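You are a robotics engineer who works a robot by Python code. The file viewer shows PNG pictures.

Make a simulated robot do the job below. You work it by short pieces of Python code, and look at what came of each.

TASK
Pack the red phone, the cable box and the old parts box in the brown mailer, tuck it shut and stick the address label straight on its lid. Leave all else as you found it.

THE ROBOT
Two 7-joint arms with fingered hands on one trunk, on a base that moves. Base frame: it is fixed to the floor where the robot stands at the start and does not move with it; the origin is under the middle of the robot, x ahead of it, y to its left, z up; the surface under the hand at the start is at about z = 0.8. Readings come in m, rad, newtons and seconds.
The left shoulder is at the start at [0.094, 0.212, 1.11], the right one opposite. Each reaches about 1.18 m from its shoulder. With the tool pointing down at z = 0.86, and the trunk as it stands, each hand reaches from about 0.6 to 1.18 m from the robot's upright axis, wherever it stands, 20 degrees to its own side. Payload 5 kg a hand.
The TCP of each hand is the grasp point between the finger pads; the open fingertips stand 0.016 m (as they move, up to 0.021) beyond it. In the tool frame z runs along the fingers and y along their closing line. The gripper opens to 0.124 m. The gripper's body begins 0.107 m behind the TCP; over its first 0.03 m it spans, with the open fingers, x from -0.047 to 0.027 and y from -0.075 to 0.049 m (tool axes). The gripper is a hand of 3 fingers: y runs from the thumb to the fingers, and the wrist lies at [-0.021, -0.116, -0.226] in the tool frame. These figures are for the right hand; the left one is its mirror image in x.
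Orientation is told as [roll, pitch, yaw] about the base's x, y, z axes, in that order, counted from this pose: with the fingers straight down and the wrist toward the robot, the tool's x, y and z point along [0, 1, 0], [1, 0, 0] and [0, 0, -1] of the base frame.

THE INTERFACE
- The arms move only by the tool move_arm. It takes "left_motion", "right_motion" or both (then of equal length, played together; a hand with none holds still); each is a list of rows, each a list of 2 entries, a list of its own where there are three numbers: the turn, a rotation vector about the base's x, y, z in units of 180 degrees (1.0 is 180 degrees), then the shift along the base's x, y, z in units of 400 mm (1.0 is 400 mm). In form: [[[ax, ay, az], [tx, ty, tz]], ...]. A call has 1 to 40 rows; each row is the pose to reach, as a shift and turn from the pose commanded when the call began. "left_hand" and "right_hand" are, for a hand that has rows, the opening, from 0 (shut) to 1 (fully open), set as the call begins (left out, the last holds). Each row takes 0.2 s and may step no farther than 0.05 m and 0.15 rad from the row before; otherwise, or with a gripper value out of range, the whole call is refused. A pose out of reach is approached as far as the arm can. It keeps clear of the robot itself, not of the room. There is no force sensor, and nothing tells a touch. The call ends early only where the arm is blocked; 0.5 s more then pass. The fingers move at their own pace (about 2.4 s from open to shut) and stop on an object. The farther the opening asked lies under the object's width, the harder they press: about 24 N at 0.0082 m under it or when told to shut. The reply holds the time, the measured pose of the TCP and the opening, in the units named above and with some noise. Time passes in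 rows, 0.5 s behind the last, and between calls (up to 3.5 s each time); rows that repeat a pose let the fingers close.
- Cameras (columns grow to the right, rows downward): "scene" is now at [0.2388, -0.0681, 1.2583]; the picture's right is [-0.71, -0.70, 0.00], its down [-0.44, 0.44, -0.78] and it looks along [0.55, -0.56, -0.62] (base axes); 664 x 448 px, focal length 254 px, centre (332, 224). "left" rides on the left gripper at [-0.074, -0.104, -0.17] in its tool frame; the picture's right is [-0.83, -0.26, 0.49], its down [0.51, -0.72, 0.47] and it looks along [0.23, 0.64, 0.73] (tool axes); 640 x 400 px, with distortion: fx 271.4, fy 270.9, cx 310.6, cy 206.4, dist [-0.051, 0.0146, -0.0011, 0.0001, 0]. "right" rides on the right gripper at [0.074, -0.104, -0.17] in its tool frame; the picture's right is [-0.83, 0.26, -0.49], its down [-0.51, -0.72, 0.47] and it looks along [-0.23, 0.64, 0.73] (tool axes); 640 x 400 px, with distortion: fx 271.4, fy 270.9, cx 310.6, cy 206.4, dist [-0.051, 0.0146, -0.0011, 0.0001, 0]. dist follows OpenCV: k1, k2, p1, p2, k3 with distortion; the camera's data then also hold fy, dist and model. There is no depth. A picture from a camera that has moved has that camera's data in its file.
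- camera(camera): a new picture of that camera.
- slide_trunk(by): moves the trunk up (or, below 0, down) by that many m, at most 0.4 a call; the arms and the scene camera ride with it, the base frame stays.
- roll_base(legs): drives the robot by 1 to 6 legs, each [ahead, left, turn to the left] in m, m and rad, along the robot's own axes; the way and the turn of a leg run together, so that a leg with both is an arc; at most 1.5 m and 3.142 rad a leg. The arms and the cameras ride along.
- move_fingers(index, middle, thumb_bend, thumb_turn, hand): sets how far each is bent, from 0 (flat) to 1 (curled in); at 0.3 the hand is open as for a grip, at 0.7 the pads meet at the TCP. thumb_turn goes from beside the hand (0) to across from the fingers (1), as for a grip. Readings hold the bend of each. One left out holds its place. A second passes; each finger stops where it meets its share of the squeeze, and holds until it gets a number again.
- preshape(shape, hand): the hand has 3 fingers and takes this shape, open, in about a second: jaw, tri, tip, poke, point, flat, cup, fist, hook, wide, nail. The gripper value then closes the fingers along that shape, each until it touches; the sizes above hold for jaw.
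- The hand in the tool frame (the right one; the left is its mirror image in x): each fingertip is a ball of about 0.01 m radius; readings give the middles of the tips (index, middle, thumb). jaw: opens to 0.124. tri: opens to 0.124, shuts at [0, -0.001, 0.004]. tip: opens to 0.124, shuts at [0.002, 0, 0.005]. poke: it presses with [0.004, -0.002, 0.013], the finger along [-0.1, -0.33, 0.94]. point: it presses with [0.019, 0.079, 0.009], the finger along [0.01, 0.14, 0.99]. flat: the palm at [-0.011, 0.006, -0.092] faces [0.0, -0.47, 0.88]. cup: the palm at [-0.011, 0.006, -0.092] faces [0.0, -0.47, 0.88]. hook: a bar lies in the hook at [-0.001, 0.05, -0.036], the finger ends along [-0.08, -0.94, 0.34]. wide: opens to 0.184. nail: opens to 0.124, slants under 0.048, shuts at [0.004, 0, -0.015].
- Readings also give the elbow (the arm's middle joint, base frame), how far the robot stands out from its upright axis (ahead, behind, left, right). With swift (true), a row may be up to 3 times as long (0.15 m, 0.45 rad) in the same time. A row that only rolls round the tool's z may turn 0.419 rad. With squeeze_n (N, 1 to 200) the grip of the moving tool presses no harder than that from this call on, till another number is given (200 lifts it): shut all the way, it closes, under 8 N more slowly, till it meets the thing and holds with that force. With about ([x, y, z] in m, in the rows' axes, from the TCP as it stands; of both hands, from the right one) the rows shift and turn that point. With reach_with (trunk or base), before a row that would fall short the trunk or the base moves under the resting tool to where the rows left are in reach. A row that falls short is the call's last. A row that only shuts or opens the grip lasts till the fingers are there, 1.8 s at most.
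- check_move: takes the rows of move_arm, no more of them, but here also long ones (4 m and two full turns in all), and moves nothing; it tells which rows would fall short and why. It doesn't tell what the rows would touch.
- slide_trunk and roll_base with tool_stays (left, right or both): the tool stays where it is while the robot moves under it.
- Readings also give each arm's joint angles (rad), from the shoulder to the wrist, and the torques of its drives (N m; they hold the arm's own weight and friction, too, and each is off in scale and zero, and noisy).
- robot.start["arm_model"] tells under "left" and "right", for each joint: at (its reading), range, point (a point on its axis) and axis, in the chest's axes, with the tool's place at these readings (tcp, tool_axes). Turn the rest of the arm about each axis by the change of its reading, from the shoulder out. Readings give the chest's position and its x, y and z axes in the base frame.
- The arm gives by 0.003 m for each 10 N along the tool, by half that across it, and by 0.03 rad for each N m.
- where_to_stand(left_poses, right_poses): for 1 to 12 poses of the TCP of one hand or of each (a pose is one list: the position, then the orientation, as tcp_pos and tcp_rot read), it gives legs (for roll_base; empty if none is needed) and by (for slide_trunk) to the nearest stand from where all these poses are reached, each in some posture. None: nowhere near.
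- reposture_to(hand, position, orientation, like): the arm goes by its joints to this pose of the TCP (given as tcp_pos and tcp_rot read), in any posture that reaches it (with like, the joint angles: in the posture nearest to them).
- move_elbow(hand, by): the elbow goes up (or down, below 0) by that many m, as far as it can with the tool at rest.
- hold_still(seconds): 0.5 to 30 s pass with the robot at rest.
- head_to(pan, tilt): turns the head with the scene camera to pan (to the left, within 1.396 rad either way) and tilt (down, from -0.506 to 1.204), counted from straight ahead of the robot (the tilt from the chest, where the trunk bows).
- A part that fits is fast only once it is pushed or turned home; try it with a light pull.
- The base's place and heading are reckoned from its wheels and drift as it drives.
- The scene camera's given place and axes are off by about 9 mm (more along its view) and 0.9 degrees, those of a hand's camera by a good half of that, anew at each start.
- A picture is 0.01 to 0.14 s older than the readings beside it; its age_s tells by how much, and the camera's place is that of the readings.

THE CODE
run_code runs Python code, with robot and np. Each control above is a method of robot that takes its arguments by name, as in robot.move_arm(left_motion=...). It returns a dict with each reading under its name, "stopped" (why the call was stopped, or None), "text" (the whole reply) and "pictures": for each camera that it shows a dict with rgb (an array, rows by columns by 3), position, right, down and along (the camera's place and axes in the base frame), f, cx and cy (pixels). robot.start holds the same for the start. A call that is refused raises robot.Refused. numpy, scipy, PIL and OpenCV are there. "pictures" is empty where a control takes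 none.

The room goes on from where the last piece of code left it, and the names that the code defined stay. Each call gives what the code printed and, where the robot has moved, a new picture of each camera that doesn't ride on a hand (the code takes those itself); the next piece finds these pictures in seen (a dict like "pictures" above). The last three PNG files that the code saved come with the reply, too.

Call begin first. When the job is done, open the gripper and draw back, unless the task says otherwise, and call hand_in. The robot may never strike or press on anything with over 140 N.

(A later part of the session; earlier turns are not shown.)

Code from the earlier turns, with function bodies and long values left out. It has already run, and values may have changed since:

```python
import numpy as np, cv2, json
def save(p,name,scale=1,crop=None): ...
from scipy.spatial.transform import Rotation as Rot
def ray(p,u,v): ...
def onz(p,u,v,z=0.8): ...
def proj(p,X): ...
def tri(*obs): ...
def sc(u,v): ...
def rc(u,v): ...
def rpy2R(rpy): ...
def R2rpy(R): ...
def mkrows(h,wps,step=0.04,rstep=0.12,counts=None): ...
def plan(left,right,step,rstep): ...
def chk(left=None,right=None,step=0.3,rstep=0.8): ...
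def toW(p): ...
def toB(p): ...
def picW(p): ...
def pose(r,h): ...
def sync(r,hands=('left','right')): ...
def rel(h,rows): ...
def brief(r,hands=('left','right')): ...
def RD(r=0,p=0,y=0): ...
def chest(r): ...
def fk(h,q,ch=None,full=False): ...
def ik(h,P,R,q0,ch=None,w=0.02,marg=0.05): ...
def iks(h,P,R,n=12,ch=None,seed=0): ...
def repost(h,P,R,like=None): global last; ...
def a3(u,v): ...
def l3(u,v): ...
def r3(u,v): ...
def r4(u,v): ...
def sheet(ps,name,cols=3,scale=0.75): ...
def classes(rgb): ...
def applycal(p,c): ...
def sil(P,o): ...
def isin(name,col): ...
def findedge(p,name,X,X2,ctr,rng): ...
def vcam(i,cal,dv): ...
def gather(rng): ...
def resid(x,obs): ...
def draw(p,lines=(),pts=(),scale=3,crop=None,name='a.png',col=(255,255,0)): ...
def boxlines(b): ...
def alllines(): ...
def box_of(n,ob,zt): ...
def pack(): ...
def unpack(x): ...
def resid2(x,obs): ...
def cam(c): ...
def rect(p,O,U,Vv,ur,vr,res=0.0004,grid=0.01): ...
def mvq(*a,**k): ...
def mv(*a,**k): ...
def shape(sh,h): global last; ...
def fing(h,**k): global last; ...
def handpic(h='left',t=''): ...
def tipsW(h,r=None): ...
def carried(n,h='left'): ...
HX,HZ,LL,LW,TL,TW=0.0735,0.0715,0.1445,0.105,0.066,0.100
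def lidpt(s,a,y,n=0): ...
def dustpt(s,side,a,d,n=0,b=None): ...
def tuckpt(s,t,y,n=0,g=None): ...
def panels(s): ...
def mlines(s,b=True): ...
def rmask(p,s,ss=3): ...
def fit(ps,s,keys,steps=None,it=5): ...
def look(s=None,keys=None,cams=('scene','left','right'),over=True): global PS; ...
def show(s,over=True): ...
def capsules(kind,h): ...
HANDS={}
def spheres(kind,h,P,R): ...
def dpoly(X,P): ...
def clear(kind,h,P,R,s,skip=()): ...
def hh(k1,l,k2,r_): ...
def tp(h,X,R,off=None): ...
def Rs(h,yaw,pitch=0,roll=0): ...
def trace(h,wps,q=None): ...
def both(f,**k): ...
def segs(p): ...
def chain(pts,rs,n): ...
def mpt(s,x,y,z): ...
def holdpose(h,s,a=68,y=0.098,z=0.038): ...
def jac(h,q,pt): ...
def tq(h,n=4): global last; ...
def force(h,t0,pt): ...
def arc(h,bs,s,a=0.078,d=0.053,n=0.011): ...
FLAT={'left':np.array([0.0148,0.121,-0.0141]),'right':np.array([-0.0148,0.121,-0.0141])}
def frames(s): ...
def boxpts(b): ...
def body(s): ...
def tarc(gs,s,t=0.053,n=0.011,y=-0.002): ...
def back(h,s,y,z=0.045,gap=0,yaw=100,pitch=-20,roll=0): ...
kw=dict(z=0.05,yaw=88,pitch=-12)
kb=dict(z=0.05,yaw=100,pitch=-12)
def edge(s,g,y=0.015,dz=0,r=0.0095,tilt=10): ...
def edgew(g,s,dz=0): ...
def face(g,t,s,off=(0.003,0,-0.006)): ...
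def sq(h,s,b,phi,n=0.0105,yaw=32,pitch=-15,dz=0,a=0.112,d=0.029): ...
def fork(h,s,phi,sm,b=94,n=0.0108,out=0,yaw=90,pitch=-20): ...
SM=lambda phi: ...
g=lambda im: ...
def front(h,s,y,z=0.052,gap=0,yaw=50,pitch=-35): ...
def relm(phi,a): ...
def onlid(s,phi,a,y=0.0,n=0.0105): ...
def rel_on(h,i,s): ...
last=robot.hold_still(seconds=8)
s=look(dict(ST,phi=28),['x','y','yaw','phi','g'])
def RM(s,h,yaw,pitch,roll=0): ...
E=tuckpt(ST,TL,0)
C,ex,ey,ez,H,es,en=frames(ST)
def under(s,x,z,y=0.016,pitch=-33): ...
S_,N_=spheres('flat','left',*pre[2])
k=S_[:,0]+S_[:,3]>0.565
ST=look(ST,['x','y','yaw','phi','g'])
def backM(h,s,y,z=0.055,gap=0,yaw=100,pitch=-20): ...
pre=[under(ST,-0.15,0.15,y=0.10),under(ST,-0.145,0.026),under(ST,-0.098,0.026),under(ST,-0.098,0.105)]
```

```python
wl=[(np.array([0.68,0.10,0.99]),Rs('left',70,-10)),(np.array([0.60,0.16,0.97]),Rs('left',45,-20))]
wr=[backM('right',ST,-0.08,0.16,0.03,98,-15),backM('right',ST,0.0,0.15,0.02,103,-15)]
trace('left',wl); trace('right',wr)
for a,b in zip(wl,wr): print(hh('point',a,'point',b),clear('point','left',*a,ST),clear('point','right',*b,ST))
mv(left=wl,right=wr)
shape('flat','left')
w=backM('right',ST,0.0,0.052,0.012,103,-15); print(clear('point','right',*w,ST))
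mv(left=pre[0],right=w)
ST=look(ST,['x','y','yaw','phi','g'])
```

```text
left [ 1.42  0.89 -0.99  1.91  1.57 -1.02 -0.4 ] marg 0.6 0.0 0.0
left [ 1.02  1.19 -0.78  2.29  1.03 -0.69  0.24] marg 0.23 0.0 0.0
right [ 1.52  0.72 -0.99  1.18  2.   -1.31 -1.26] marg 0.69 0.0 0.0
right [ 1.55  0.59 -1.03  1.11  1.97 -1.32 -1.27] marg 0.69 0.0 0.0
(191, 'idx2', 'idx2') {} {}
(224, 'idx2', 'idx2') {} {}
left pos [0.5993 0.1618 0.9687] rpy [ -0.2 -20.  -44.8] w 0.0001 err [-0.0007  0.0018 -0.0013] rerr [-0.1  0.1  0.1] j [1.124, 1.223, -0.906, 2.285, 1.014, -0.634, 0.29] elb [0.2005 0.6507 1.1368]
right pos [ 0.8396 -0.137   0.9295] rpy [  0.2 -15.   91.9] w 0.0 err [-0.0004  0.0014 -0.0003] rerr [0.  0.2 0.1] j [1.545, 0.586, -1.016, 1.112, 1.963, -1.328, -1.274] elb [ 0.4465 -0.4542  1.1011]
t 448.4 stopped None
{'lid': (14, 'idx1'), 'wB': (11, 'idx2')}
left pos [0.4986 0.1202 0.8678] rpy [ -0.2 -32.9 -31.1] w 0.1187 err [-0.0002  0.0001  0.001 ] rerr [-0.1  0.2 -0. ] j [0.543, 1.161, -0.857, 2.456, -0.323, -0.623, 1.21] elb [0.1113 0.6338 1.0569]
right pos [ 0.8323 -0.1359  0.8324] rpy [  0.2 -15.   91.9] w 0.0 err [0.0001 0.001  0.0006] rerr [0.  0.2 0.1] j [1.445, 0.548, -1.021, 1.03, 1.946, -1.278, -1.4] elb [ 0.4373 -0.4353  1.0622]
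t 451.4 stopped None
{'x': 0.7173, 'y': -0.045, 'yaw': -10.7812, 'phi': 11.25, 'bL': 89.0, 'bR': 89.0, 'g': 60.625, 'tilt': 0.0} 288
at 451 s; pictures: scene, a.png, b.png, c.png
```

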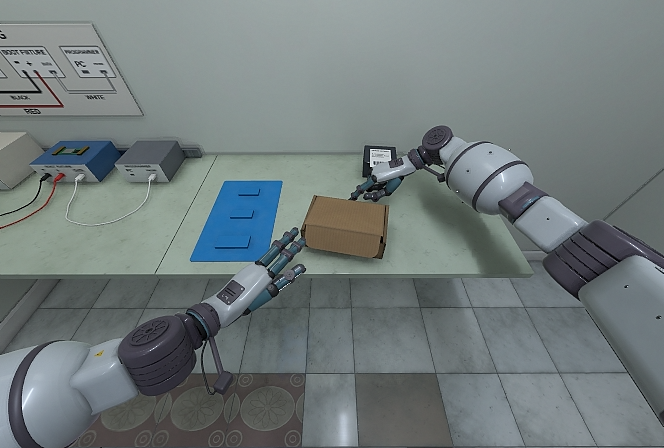

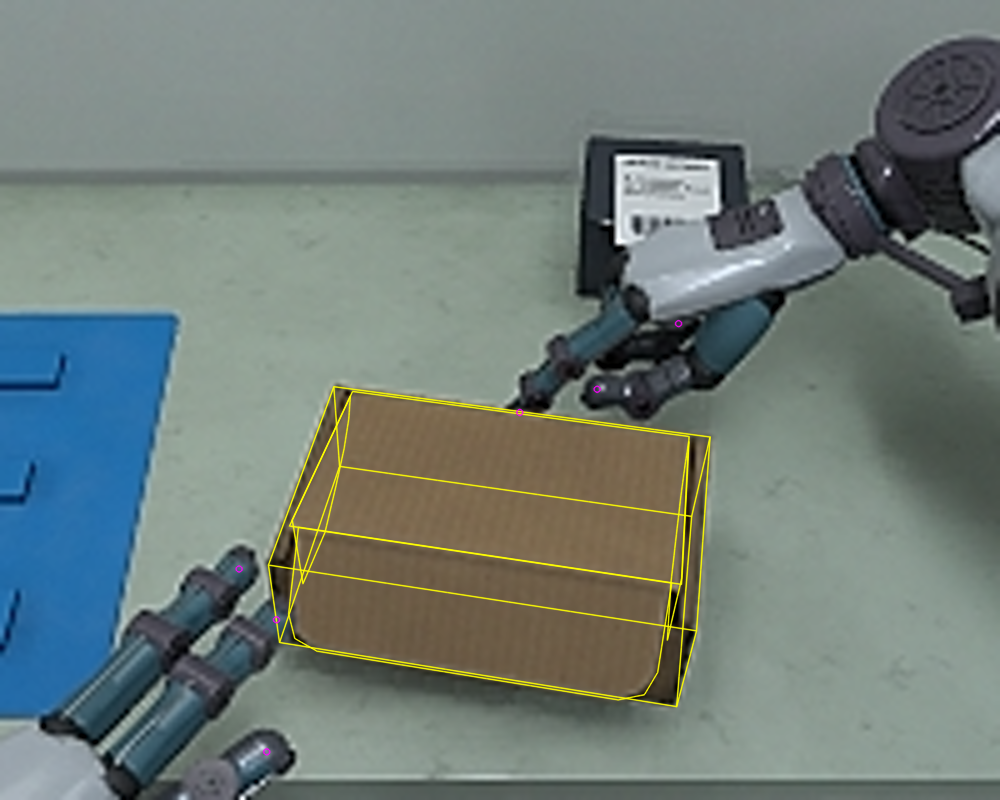

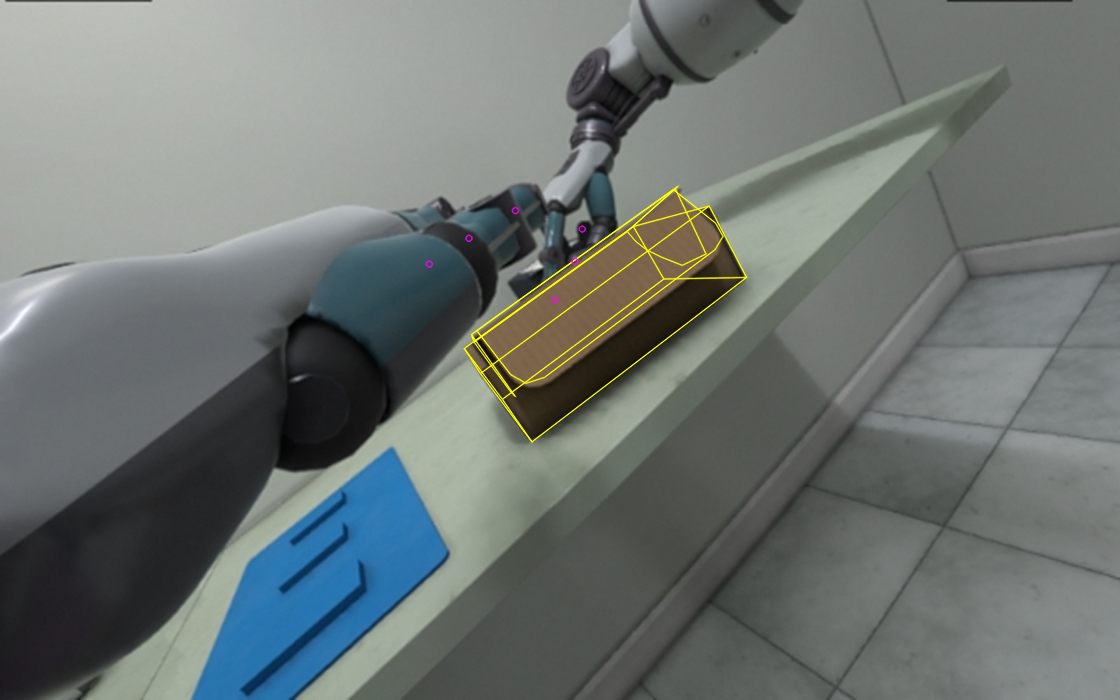

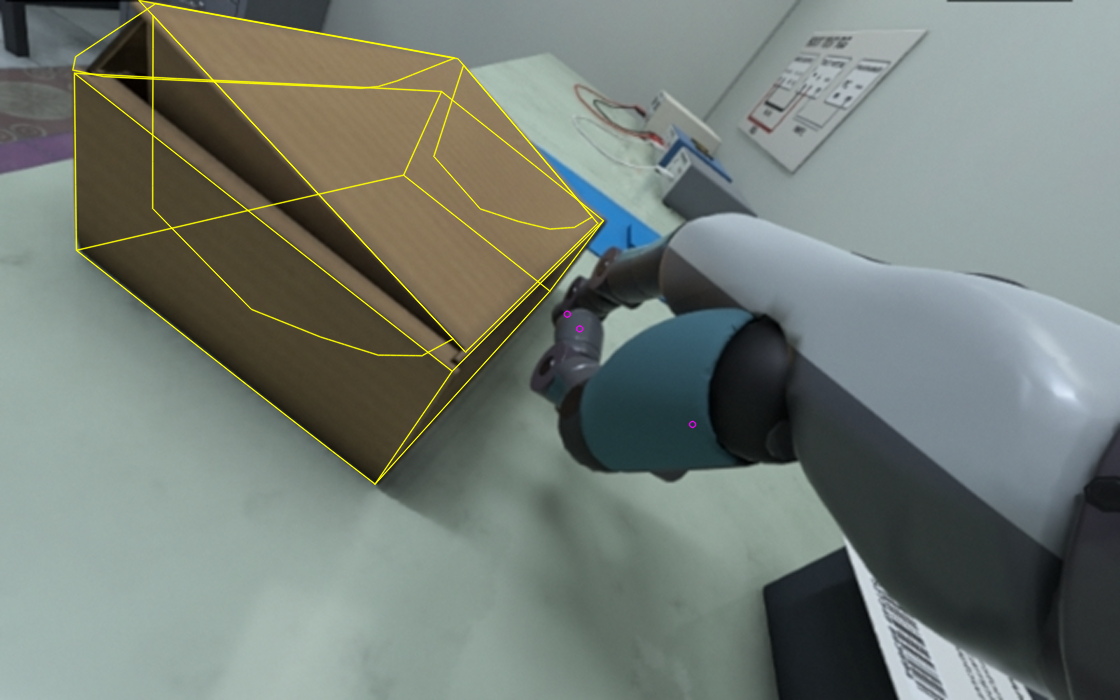

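```python
ST.update(phi=10.5,g=63.5)
def tabclear(kind,h,P,R):
    S_,N_=spheres(kind,h,np.array(P),R)
    dx=np.maximum(0.565-S_[:,0],0); dz=np.maximum(S_[:,2]-0.8,0); d=np.hypot(dx,dz)-S_[:,3]; return round(d.min()*1000),N_[d.argmin()]
pre=[under(ST,-0.15,0.08,y=0.03),under(ST,-0.145,0.027),under(ST,-0.100,0.027)]
for w in pre: print(tabclear('flat','left',*w),clear('flat','left',*w,ST))
r=chk(left=pre)
print((tuckpt(ST,0.066,0)-frames(ST)[0])@np.array(frames(ST)[1:4]).T)
```

```text
(65, 'mid2') {}
(12, 'mid2') {'table': (0, 'th0')}
(12, 'mid2') {'T': (8, 'mid1'), 'wF': (15, 'mid2'), 'table': (0, 'th0')}
every row is in reach
left fingertips at the last pose, as now bent (base frame): [[0.338, -0.759, 0.832], [0.37, -0.747, 0.834], [0.274, -0.744, 0.829]]
[-0.1083 -0.      0.0451]
at 451 s; pictures: scene
```

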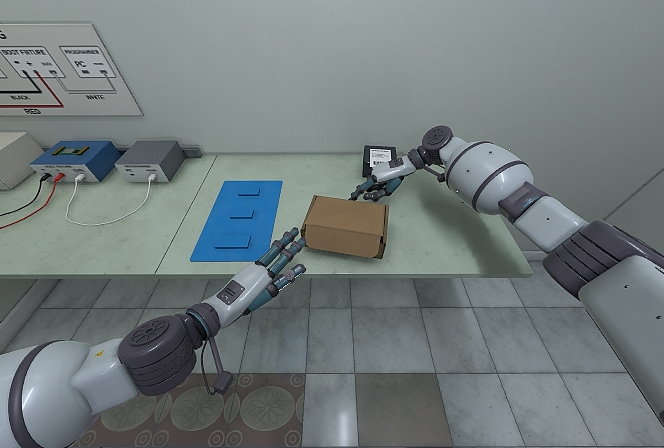

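```python
print(last['left_fingertips'],last['left_bend'])
last=robot.hold_still(seconds=0.5)
print(last['left_fingertips'],last['left_bend'])
print(HANDS['flat'])
```

```text
[[-0.0161, 0.1184, -0.0301], [0.0154, 0.1311, -0.0237], [-0.0519, 0.0693, -0.0582]] [0.0, 0.0, 0.7, 0.0]
[[-0.0161, 0.1184, -0.0301], [0.0154, 0.1311, -0.0237], [-0.0519, 0.0693, -0.0582]] [0.0, 0.0, 0.7, 0.0]
[((0.005, -0.037, -0.118), (0.04, 0.015, -0.08), 0.019, 'th0'), ((0.04, 0.015, -0.08), (0.052, 0.05, -0.065), 0.013, 'th1'), ((0.052, 0.05, -0.065), (0.053, 0.07, -0.059), 0.011, 'th2'), ((0.019, 0.038, -0.092), (0.018, 0.083, -0.055), 0.012, 'idx0'), ((0.018, 0.083, -0.055), (0.017, 0.105, -0.036), 0.0105, 'idx1'), ((0.017, 0.105, -0.036), (0.016, 0.116, -0.028), 0.0095, 'idx2'), ((-0.013, 0.04, -0.095), (-0.014, 0.088, -0.052), 0.012, 'mid0'), ((-0.014, 0.088, -0.052), (-0.015, 0.11, -0.028), 0.0105, 'mid1'), ((-0.015, 0.11, -0.028), (-0.015, 0.121, -0.014), 0.0095, 'mid2')]
at 452 s; pictures: scene
```

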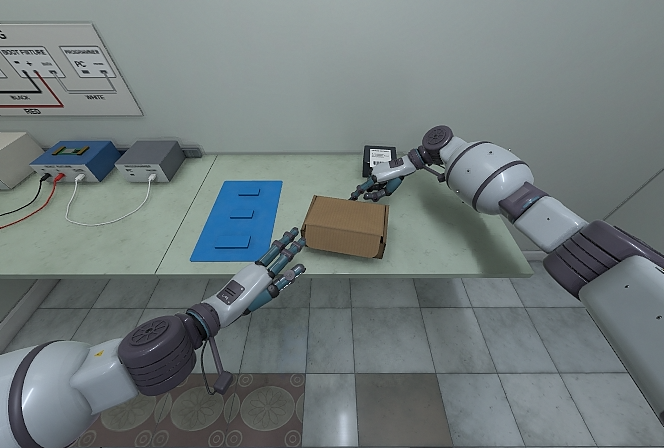

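```python
FLAT['left']=np.array([0.0154,0.1311,-0.0237])
HANDS['flat']=HANDS['flat'][:3]+[((0.019,0.038,-0.092),(0.018,0.083,-0.057),0.012,'idx0'),((0.018,0.083,-0.057),(0.017,0.106,-0.039),0.0105,'idx1'),((0.017,0.106,-0.039),(0.016,0.1184,-0.030),0.0095,'idx2'),((-0.013,0.04,-0.095),(-0.014,0.091,-0.055),0.012,'mid0'),((-0.014,0.091,-0.055),(-0.015,0.117,-0.035),0.0105,'mid1'),((-0.015,0.117,-0.035),(-0.0154,0.1311,-0.0237),0.0095,'mid2')]
pre=[under(ST,-0.15,0.08,y=0.03),under(ST,-0.145,0.028),under(ST,-0.098,0.028)]
ok=True
for w in pre: 
    t_=tabclear('flat','left',*w); print(t_,clear('flat','left',*w,ST)); ok&=t_[0]>6
if ok:
    mv(left=pre[:2],step=0.03); mv(left=pre[2],step=0.012)
    ST=look(ST,['x','y','yaw','phi','g'])
    print(tipsW('left').round(4))
```

```text
(70, 'mid2') {}
(19, 'mid2') {'table': (-7, 'th0')}
(17, 'idx1') {'T': (5, 'mid1'), 'wF': (12, 'mid2'), 'table': (-7, 'th0')}
left pos [0.4856 0.0337 0.7362] rpy [ -0.2 -32.9 -30.7] w 0.1187 err [-0.0009 -0.0006 -0.0005] rerr [-0.1  0.1 -0. ] j [0.445, 0.838, -0.951, 2.215, -0.583, -0.595, 1.164] elb [0.0907 0.5411 0.9253]
t 453.5 stopped None
left pos [0.532  0.0254 0.7362] rpy [ -0.1 -32.8 -30.7] w 0.1187 err [-0.0007 -0.0001 -0.0005] rerr [0.1 0.2 0. ] j [0.557, 0.803, -0.981, 2.152, -0.483, -0.593, 1.126] elb [0.1233 0.5314 0.9188]
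t 454.8 stopped None
{'x': 0.7173, 'y': -0.0447, 'yaw': -10.7812, 'phi': 11.25, 'bL': 89.0, 'bR': 89.0, 'g': 60.375, 'tilt': 0.0} 796
[[ 0.5954 -0.0309  0.8256]
 [ 0.6236 -0.0111  0.8271]
 [ 0.5285 -0.0328  0.8227]]
at 455 s; pictures: scene, a.png, b.png, c.png
```

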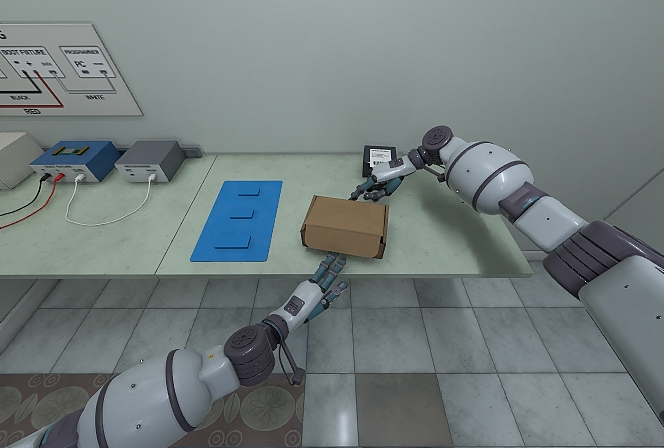

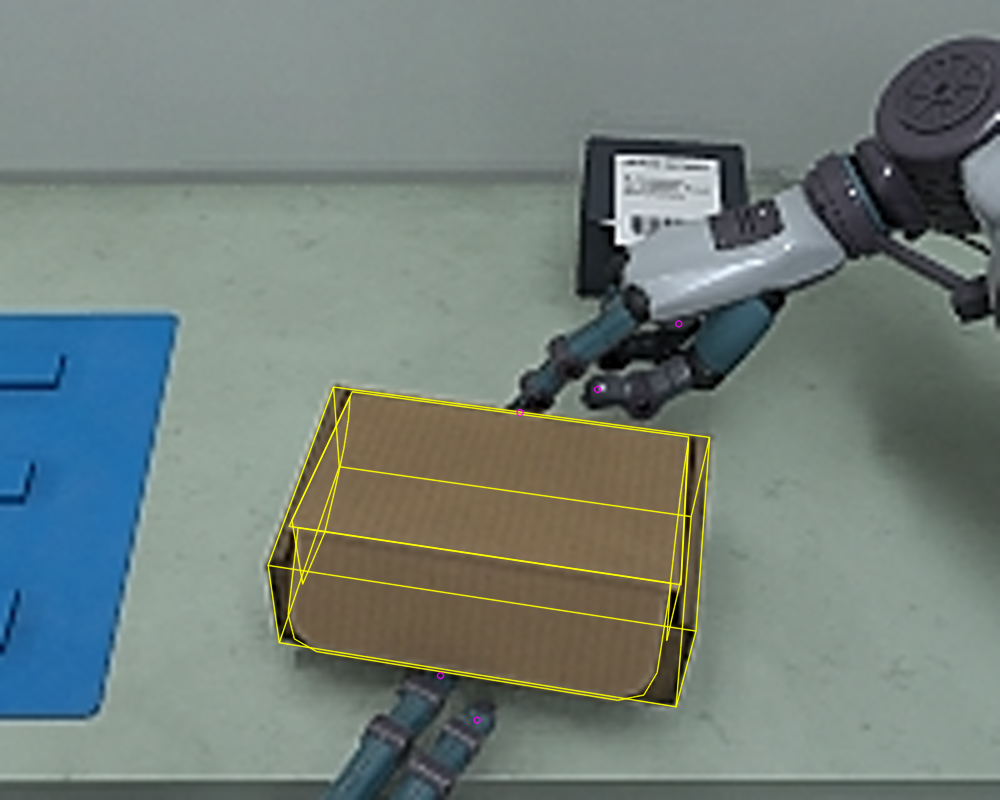

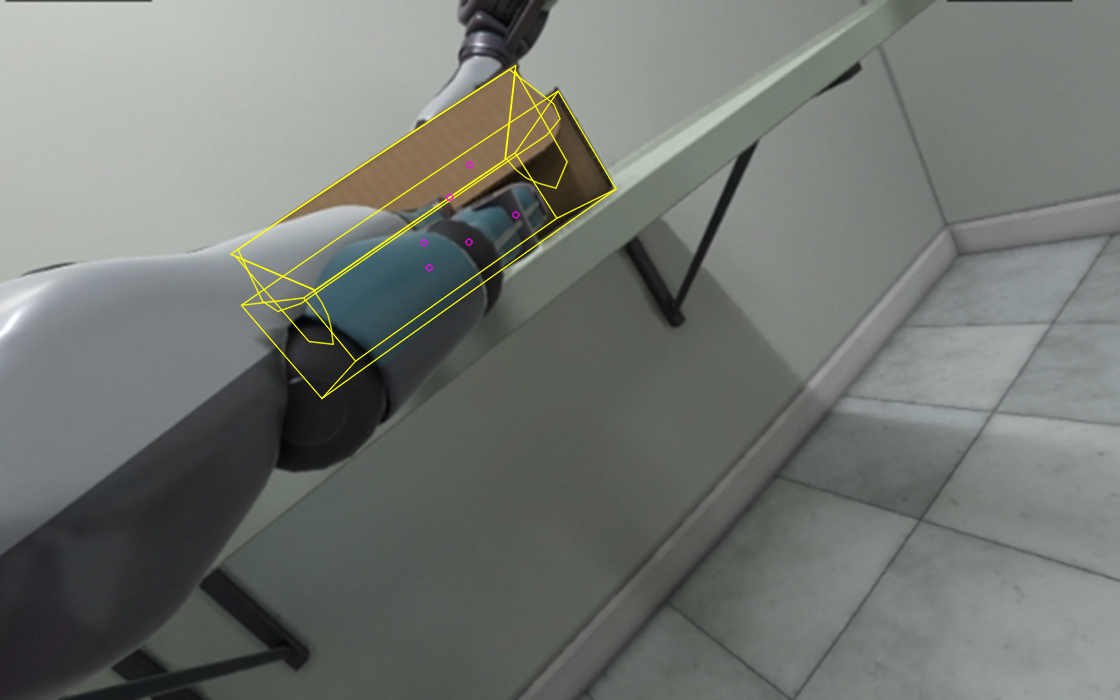

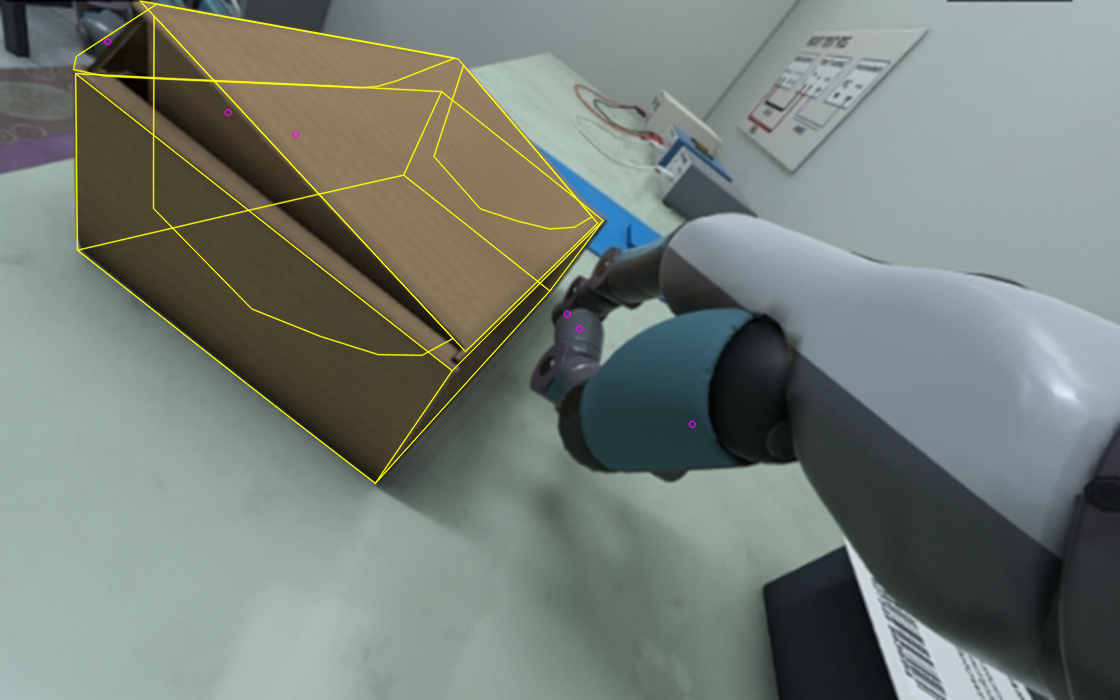

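```python
S0=dict(ST)
mv(left=[under(S0,-0.094,0.030),under(S0,-0.094,0.08)],step=0.008)
ST=look(dict(ST,phi=24),['x','y','yaw','phi','g','tilt'])
```

```text
left pos [0.5362 0.0239 0.7879] rpy [ -0.  -32.9 -30.8] w 0.1187 err [-0.0004 -0.0011 -0.0008] rerr [ 0.  0. -0.] j [0.632, 0.841, -1.0, 2.248, -0.374, -0.681, 1.077] elb [0.149  0.5472 0.938 ]
t 456.8 stopped None
{'x': 0.7177, 'y': -0.045, 'yaw': -11.3438, 'phi': 26.75, 'bL': 89.0, 'bR': 89.0, 'g': 65.375, 'tilt': 0.625} 411
at 457 s; pictures: scene, a.png, b.png, c.png
```

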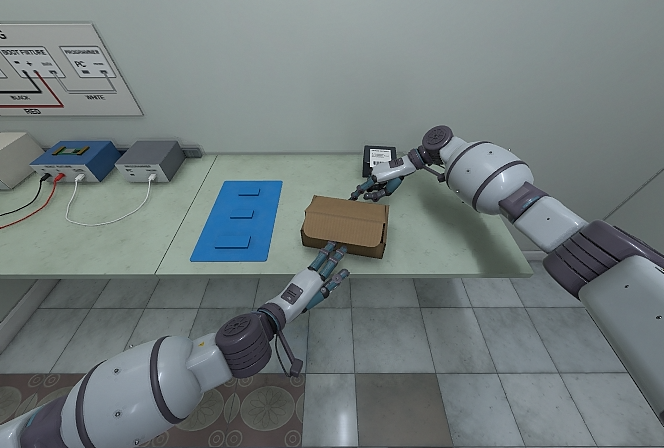

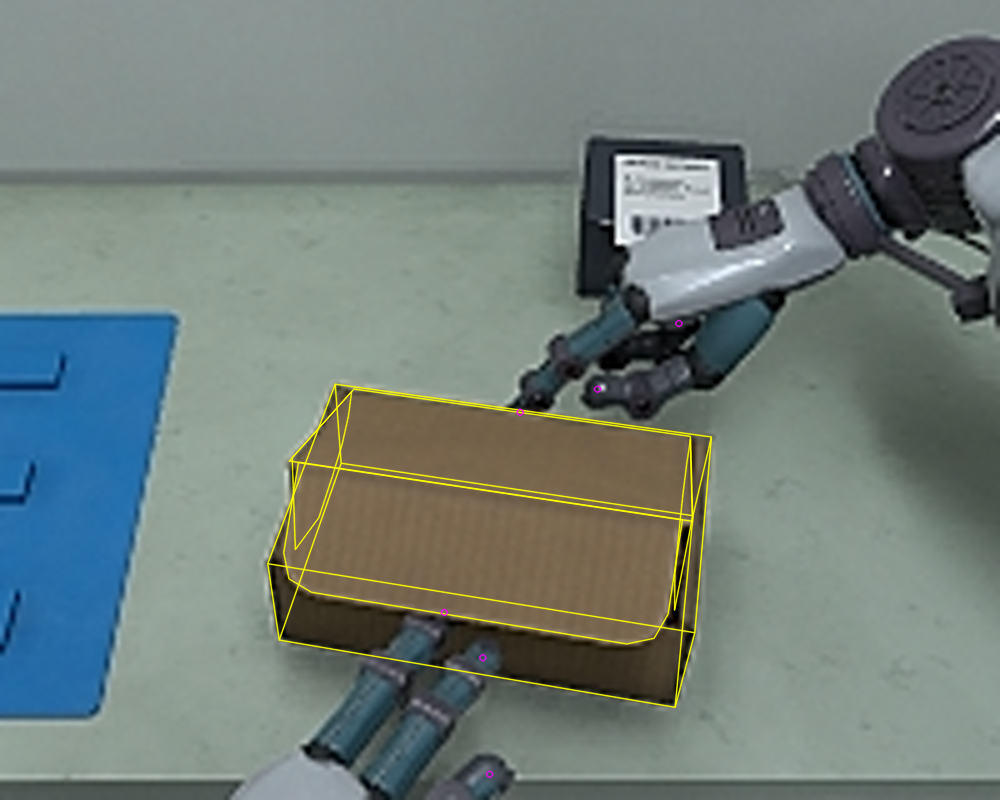

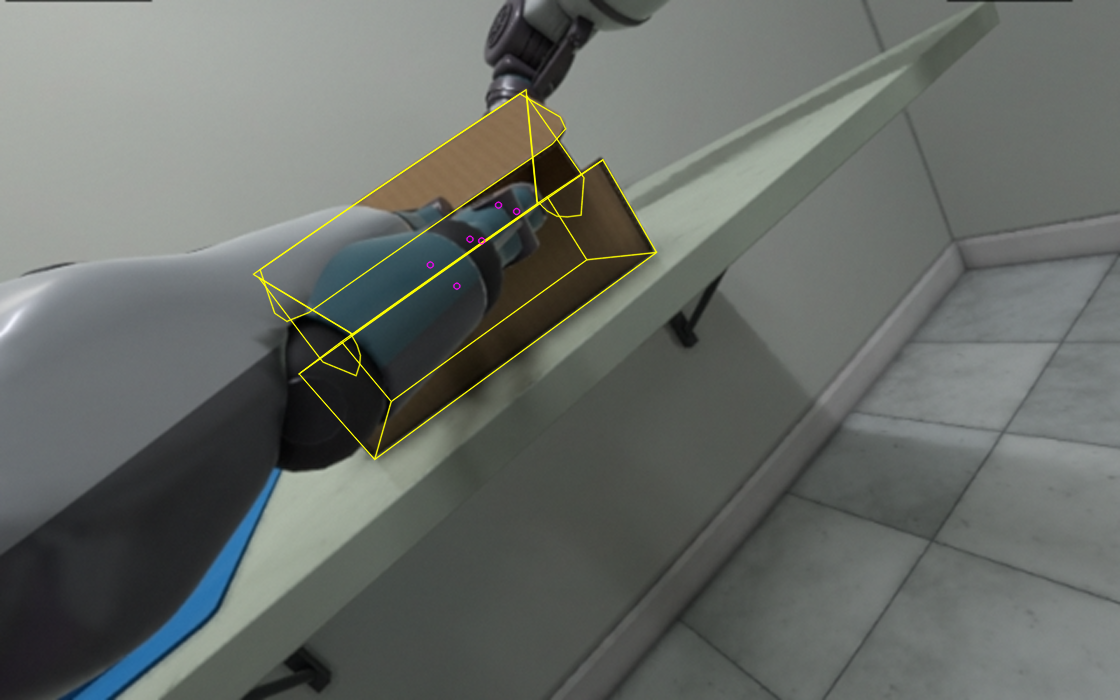

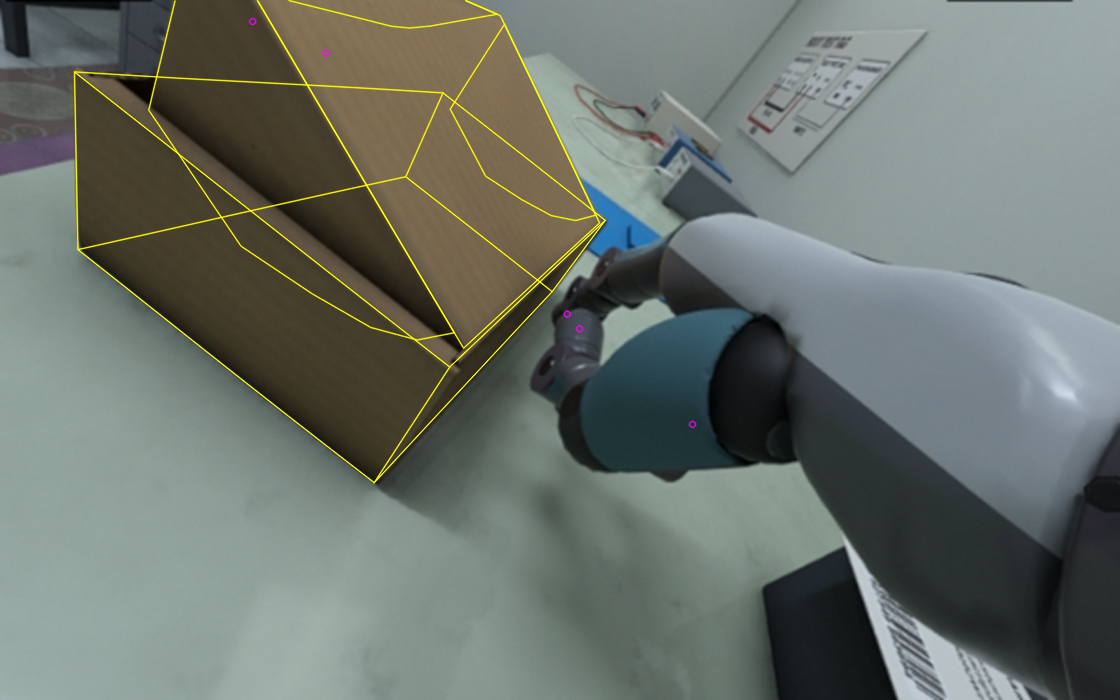

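```python
mv(left=[under(S0,-0.090,0.095),under(S0,-0.086,0.112)],step=0.008)
ST=look(dict(ST,phi=36,tilt=0),['x','y','yaw','phi','g'],over=False)
mv(left=[under(S0,-0.088,0.098),under(S0,-0.135,0.092)],step=0.01)
ST=look(ST,['x','y','yaw','phi','g'])
```

```text
left pos [0.5451 0.0222 0.8191] rpy [ -0.1 -32.9 -30.7] w 0.1187 err [ 0.0006 -0.0013 -0.0016] rerr [0.  0.1 0. ] j [0.684, 0.852, -1.0, 2.293, -0.29, -0.731, 1.035] elb [0.1632 0.5483 0.9441]
t 458.1 stopped None
{'x': 0.7173, 'y': -0.045, 'yaw': -10.9688, 'phi': 37.0, 'bL': 89.0, 'bR': 89.0, 'g': 64.125, 'tilt': 0.0} 778
left pos [0.4958 0.0331 0.7996] rpy [ -0.1 -32.9 -30.7] w 0.1187 err [-0.0006  0.0004 -0.0011] rerr [0.  0.1 0. ] j [0.552, 0.885, -0.979, 2.335, -0.426, -0.707, 1.089] elb [0.1206 0.5597 0.9471]
t 460.1 stopped None
{'x': 0.7177, 'y': -0.045, 'yaw': -11.5312, 'phi': 36.25, 'bL': 89.0, 'bR': 89.0, 'g': 64.125, 'tilt': 0.0} 446
at 460 s; pictures: scene, a.png, b.png, c.png
```

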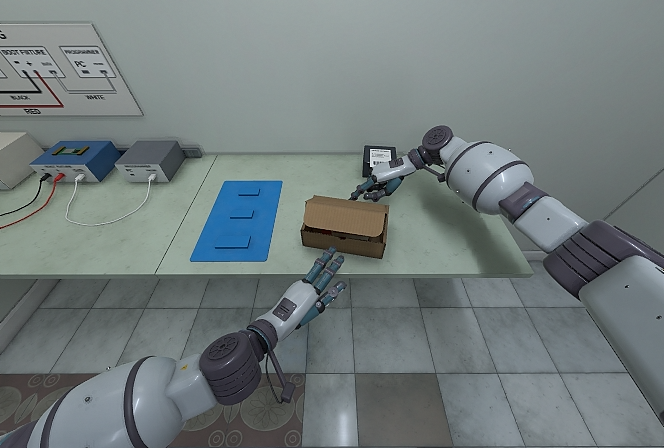

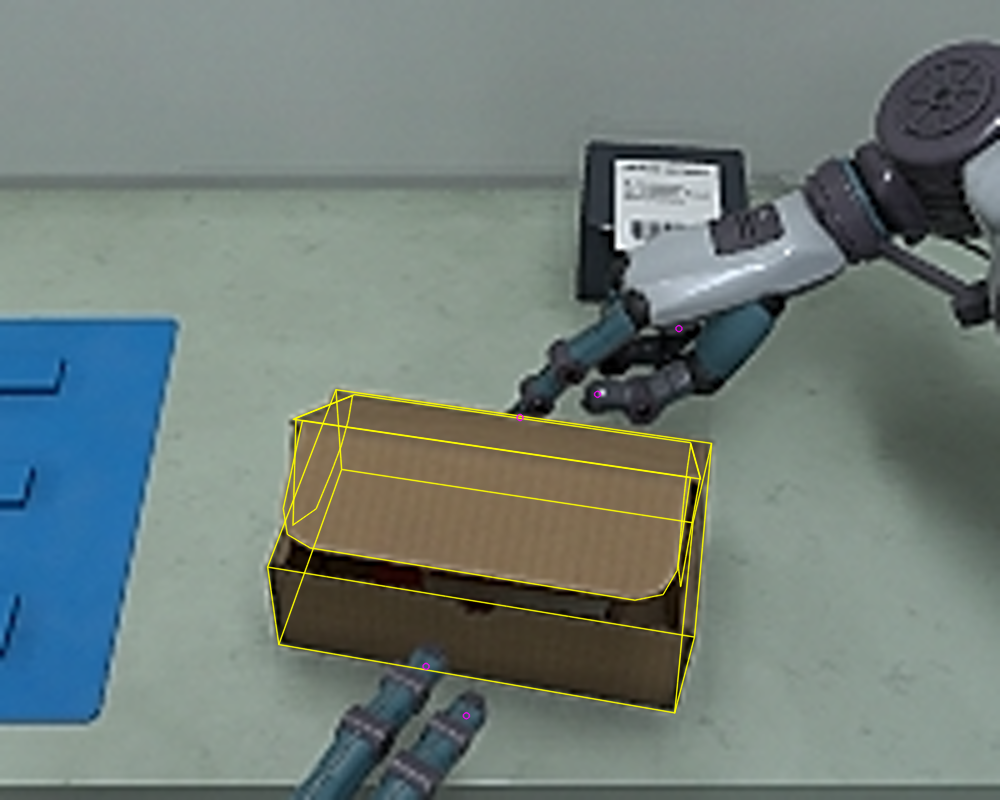

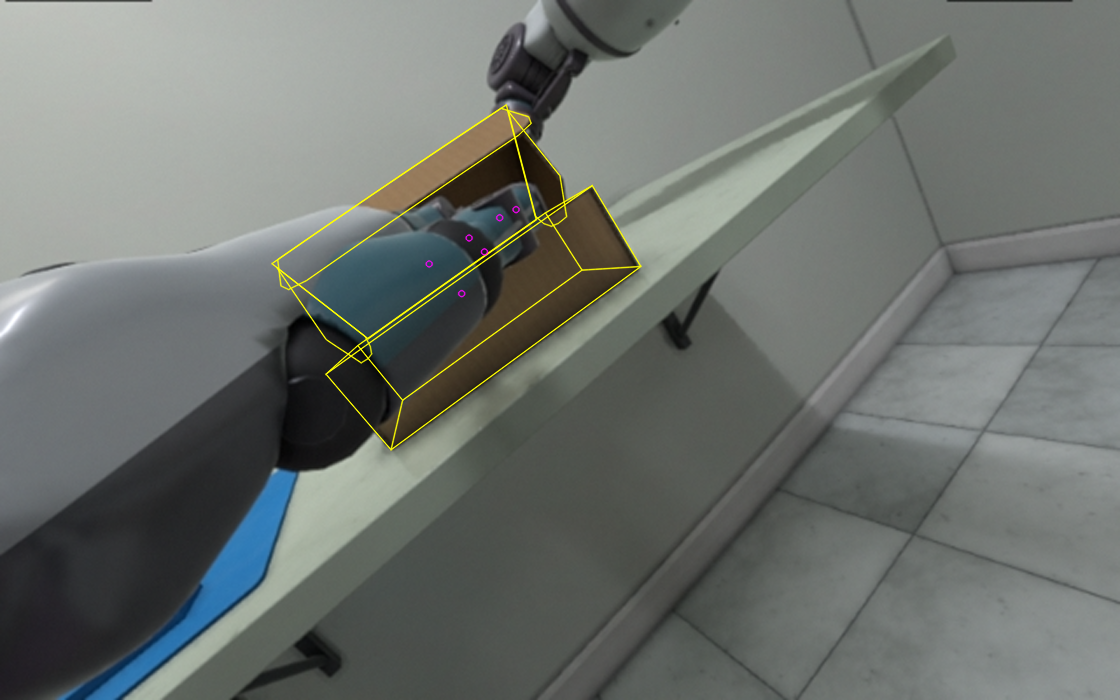

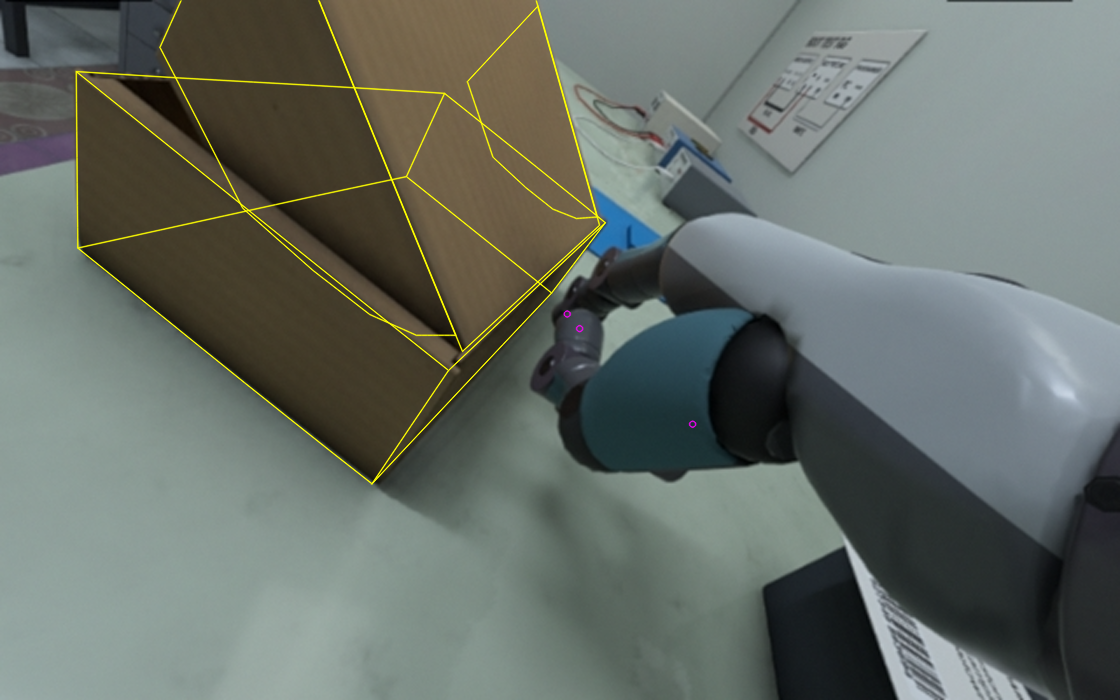

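```python
S0=dict(ST,x=0.7175,yaw=-11.1,phi=36.3,g=64)
RP=RM(S0,'left',20,-25)
def push(s,phi,g,t,y=0.0,n=0.011): return tp('left',tuckpt(dict(s,phi=phi),t,y,n,g),RP,FLAT['left'])
wr=backM('right',S0,0.0,0.058,0.001,103,-15); print(clear('point','right',*wr,S0))
wl=[tp('left',mpt(S0,-0.14,0,0.13),RP,FLAT['left']),push(S0,36.3,64,0.052,n=0.03),push(S0,36.3,64,0.052,n=0.016)]
for w in wl: print(clear('flat','left',*w,S0))
for ph,g,t in [(36,80,0.049),(35,95,0.047),(34,107,0.045),(22,107,0.043)]: print(ph,g,clear('flat','left',*push(S0,ph,g,t),dict(S0,phi=ph,g=g)))
chk(left=wl+[push(S0,34,107,0.045),push(S0,22,107,0.043)])
mv(left=wl,right=[wr]*3,step=0.015)
mv(left=[push(S0,36.3,g,0.052-(g-64)*0.000165) for g in (64,68,72,76,80,84)],step=0.004)
ST=look(dict(S0,g=82),['x','y','yaw','phi','g'])
```

```text
{'lid': (2, 'idx1'), 'wR': (24, 'th0'), 'wB': (0, 'idx2')}
{}
{'T': (19, 'mid2')}
{'T': (5, 'mid2')}
36 80 {'T': (0, 'mid2')}
35 95 {'T': (0, 'mid2')}
34 107 {'T': (0, 'mid2')}
22 107 {'T': (0, 'mid2'), 'wF': (1, 'mid2')}
every row is in reach
left fingertips at the last pose, as now bent (base frame): [[0.353, -0.782, 0.883], [0.385, -0.771, 0.883], [0.288, -0.767, 0.888]]
left pos [0.5224 0.0166 0.8701] rpy [ -0.1 -24.8 -31.1] w 0.1187 err [ 0.0007 -0.     -0.0001] rerr [0.1 0.2 0. ] j [0.82, 0.85, -1.028, 2.426, -0.005, -0.988, 0.897] elb [0.2092 0.5474 0.9607]
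right pos [ 0.8243 -0.1355  0.837 ] rpy [  0.2 -15.   91.9] w 0.0 err [ 0.0012  0.0006 -0.0008] rerr [0.  0.2 0.1] j [1.435, 0.569, -1.018, 1.077, 1.944, -1.269, -1.374] elb [ 0.4336 -0.4442  1.0601]
t 462.4 stopped None
left pos [0.5337 0.0134 0.8517] rpy [  0.2 -25.2 -31.2] w 0.1187 err [-0.0004 -0.0009  0.0002] rerr [ 0.  -0.3  0. ] j [0.819, 0.838, -1.04, 2.375, -0.03, -0.944, 0.906] elb [0.208  0.545  0.9576]
t 464.1 stopped None
{'x': 0.72, 'y': -0.045, 'yaw': -11.1, 'phi': 35.55, 'bL': 89.0, 'bR': 89.0, 'g': 104.5, 'tilt': 0.0} 424
at 464 s; pictures: scene, a.png, b.png, c.png
```

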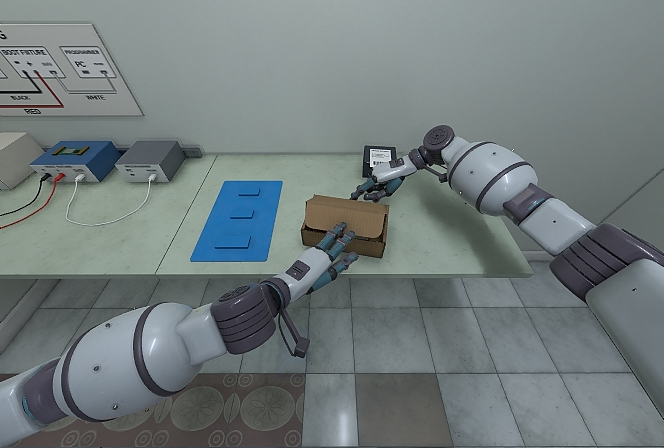

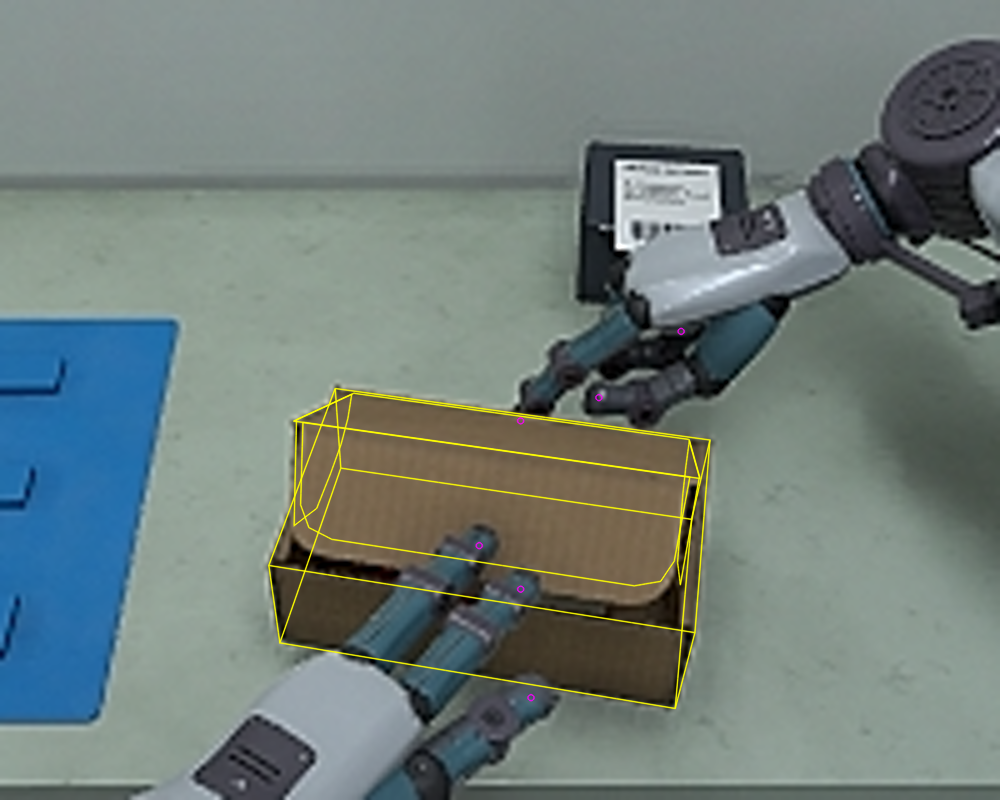

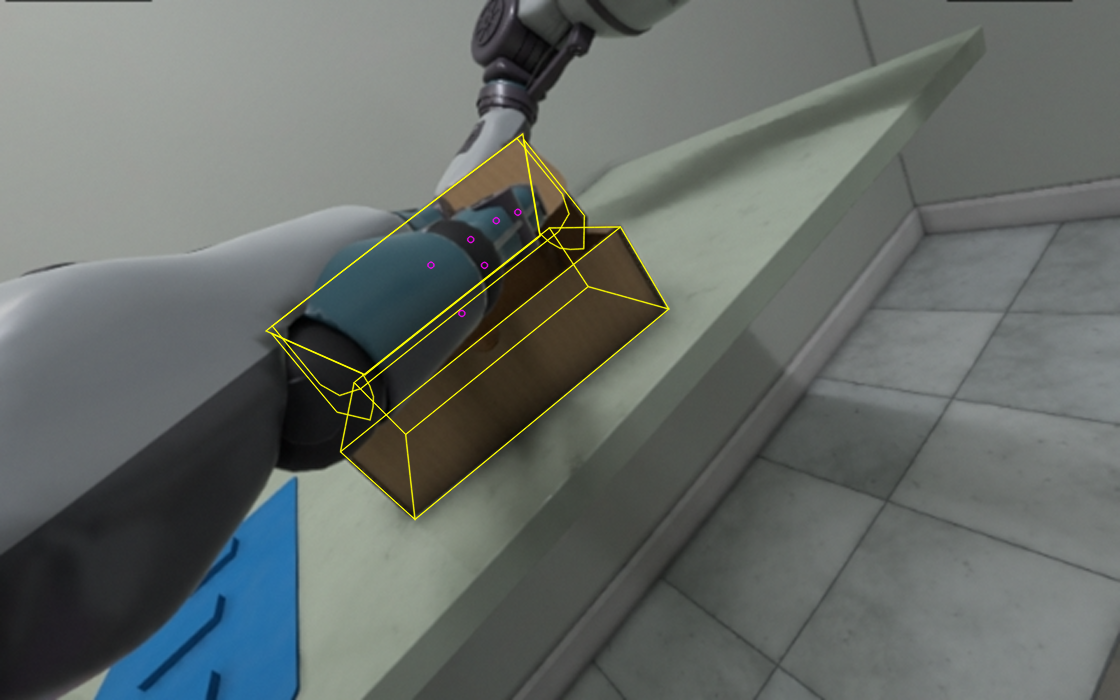

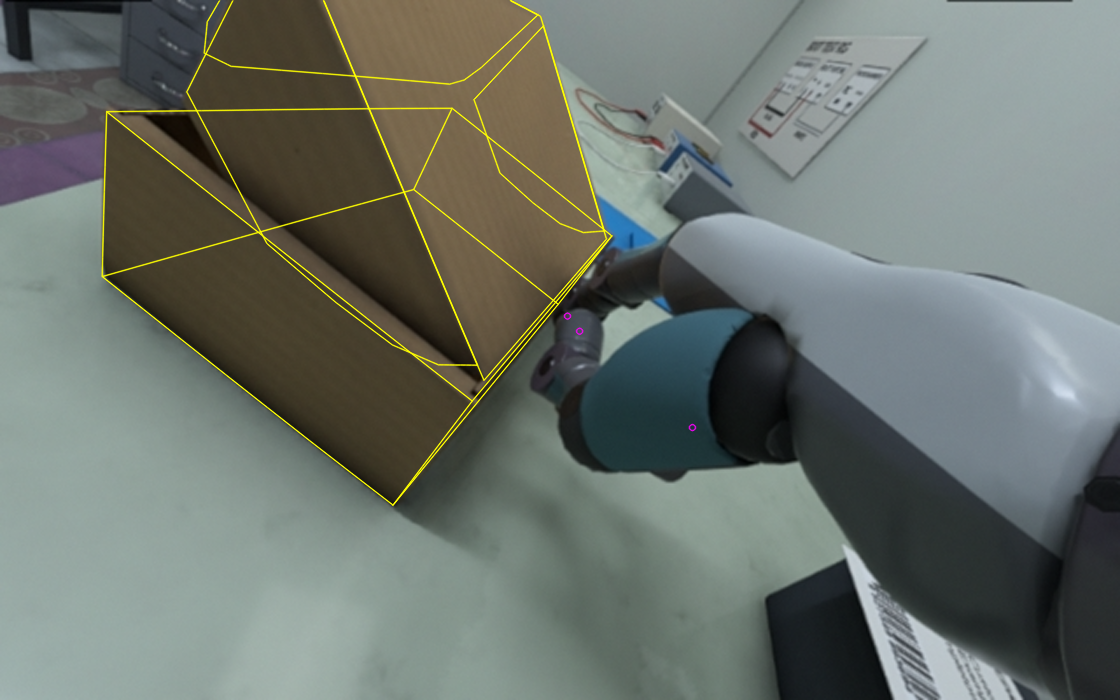

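```python
S0=dict(S0,x=0.719)
mv(left=[push(S0,35.5,g,0.052-(g-64)*0.000165) for g in (84,88,92,96,100,104,108)],step=0.004)
ST=look(dict(S0,g=104,phi=35),['x','y','yaw','phi','g'])
M=tipsW('left')[1]; print('finger in mailer frame',((M-frames(ST)[0])@np.array(frames(ST)[1:4]).T).round(4))
```

```text
left pos [0.5493 0.0124 0.8385] rpy [  0.3 -25.6 -31.3] w 0.1187 err [-0.0017  0.0012 -0.0007] rerr [-0.1 -0.6 -0.1] j [0.824, 0.822, -1.038, 2.325, -0.03, -0.906, 0.895] elb [0.2098 0.5419 0.9539]
t 465.9 stopped None
{'x': 0.7233, 'y': -0.046, 'yaw': -10.9125, 'phi': 32.75, 'bL': 89.0, 'bR': 89.0, 'g': 99.0, 'tilt': 0.0} 420
finger in mailer frame [-0.078  -0.0001  0.1105]
at 466 s; pictures: scene, a.png, b.png, c.png
```

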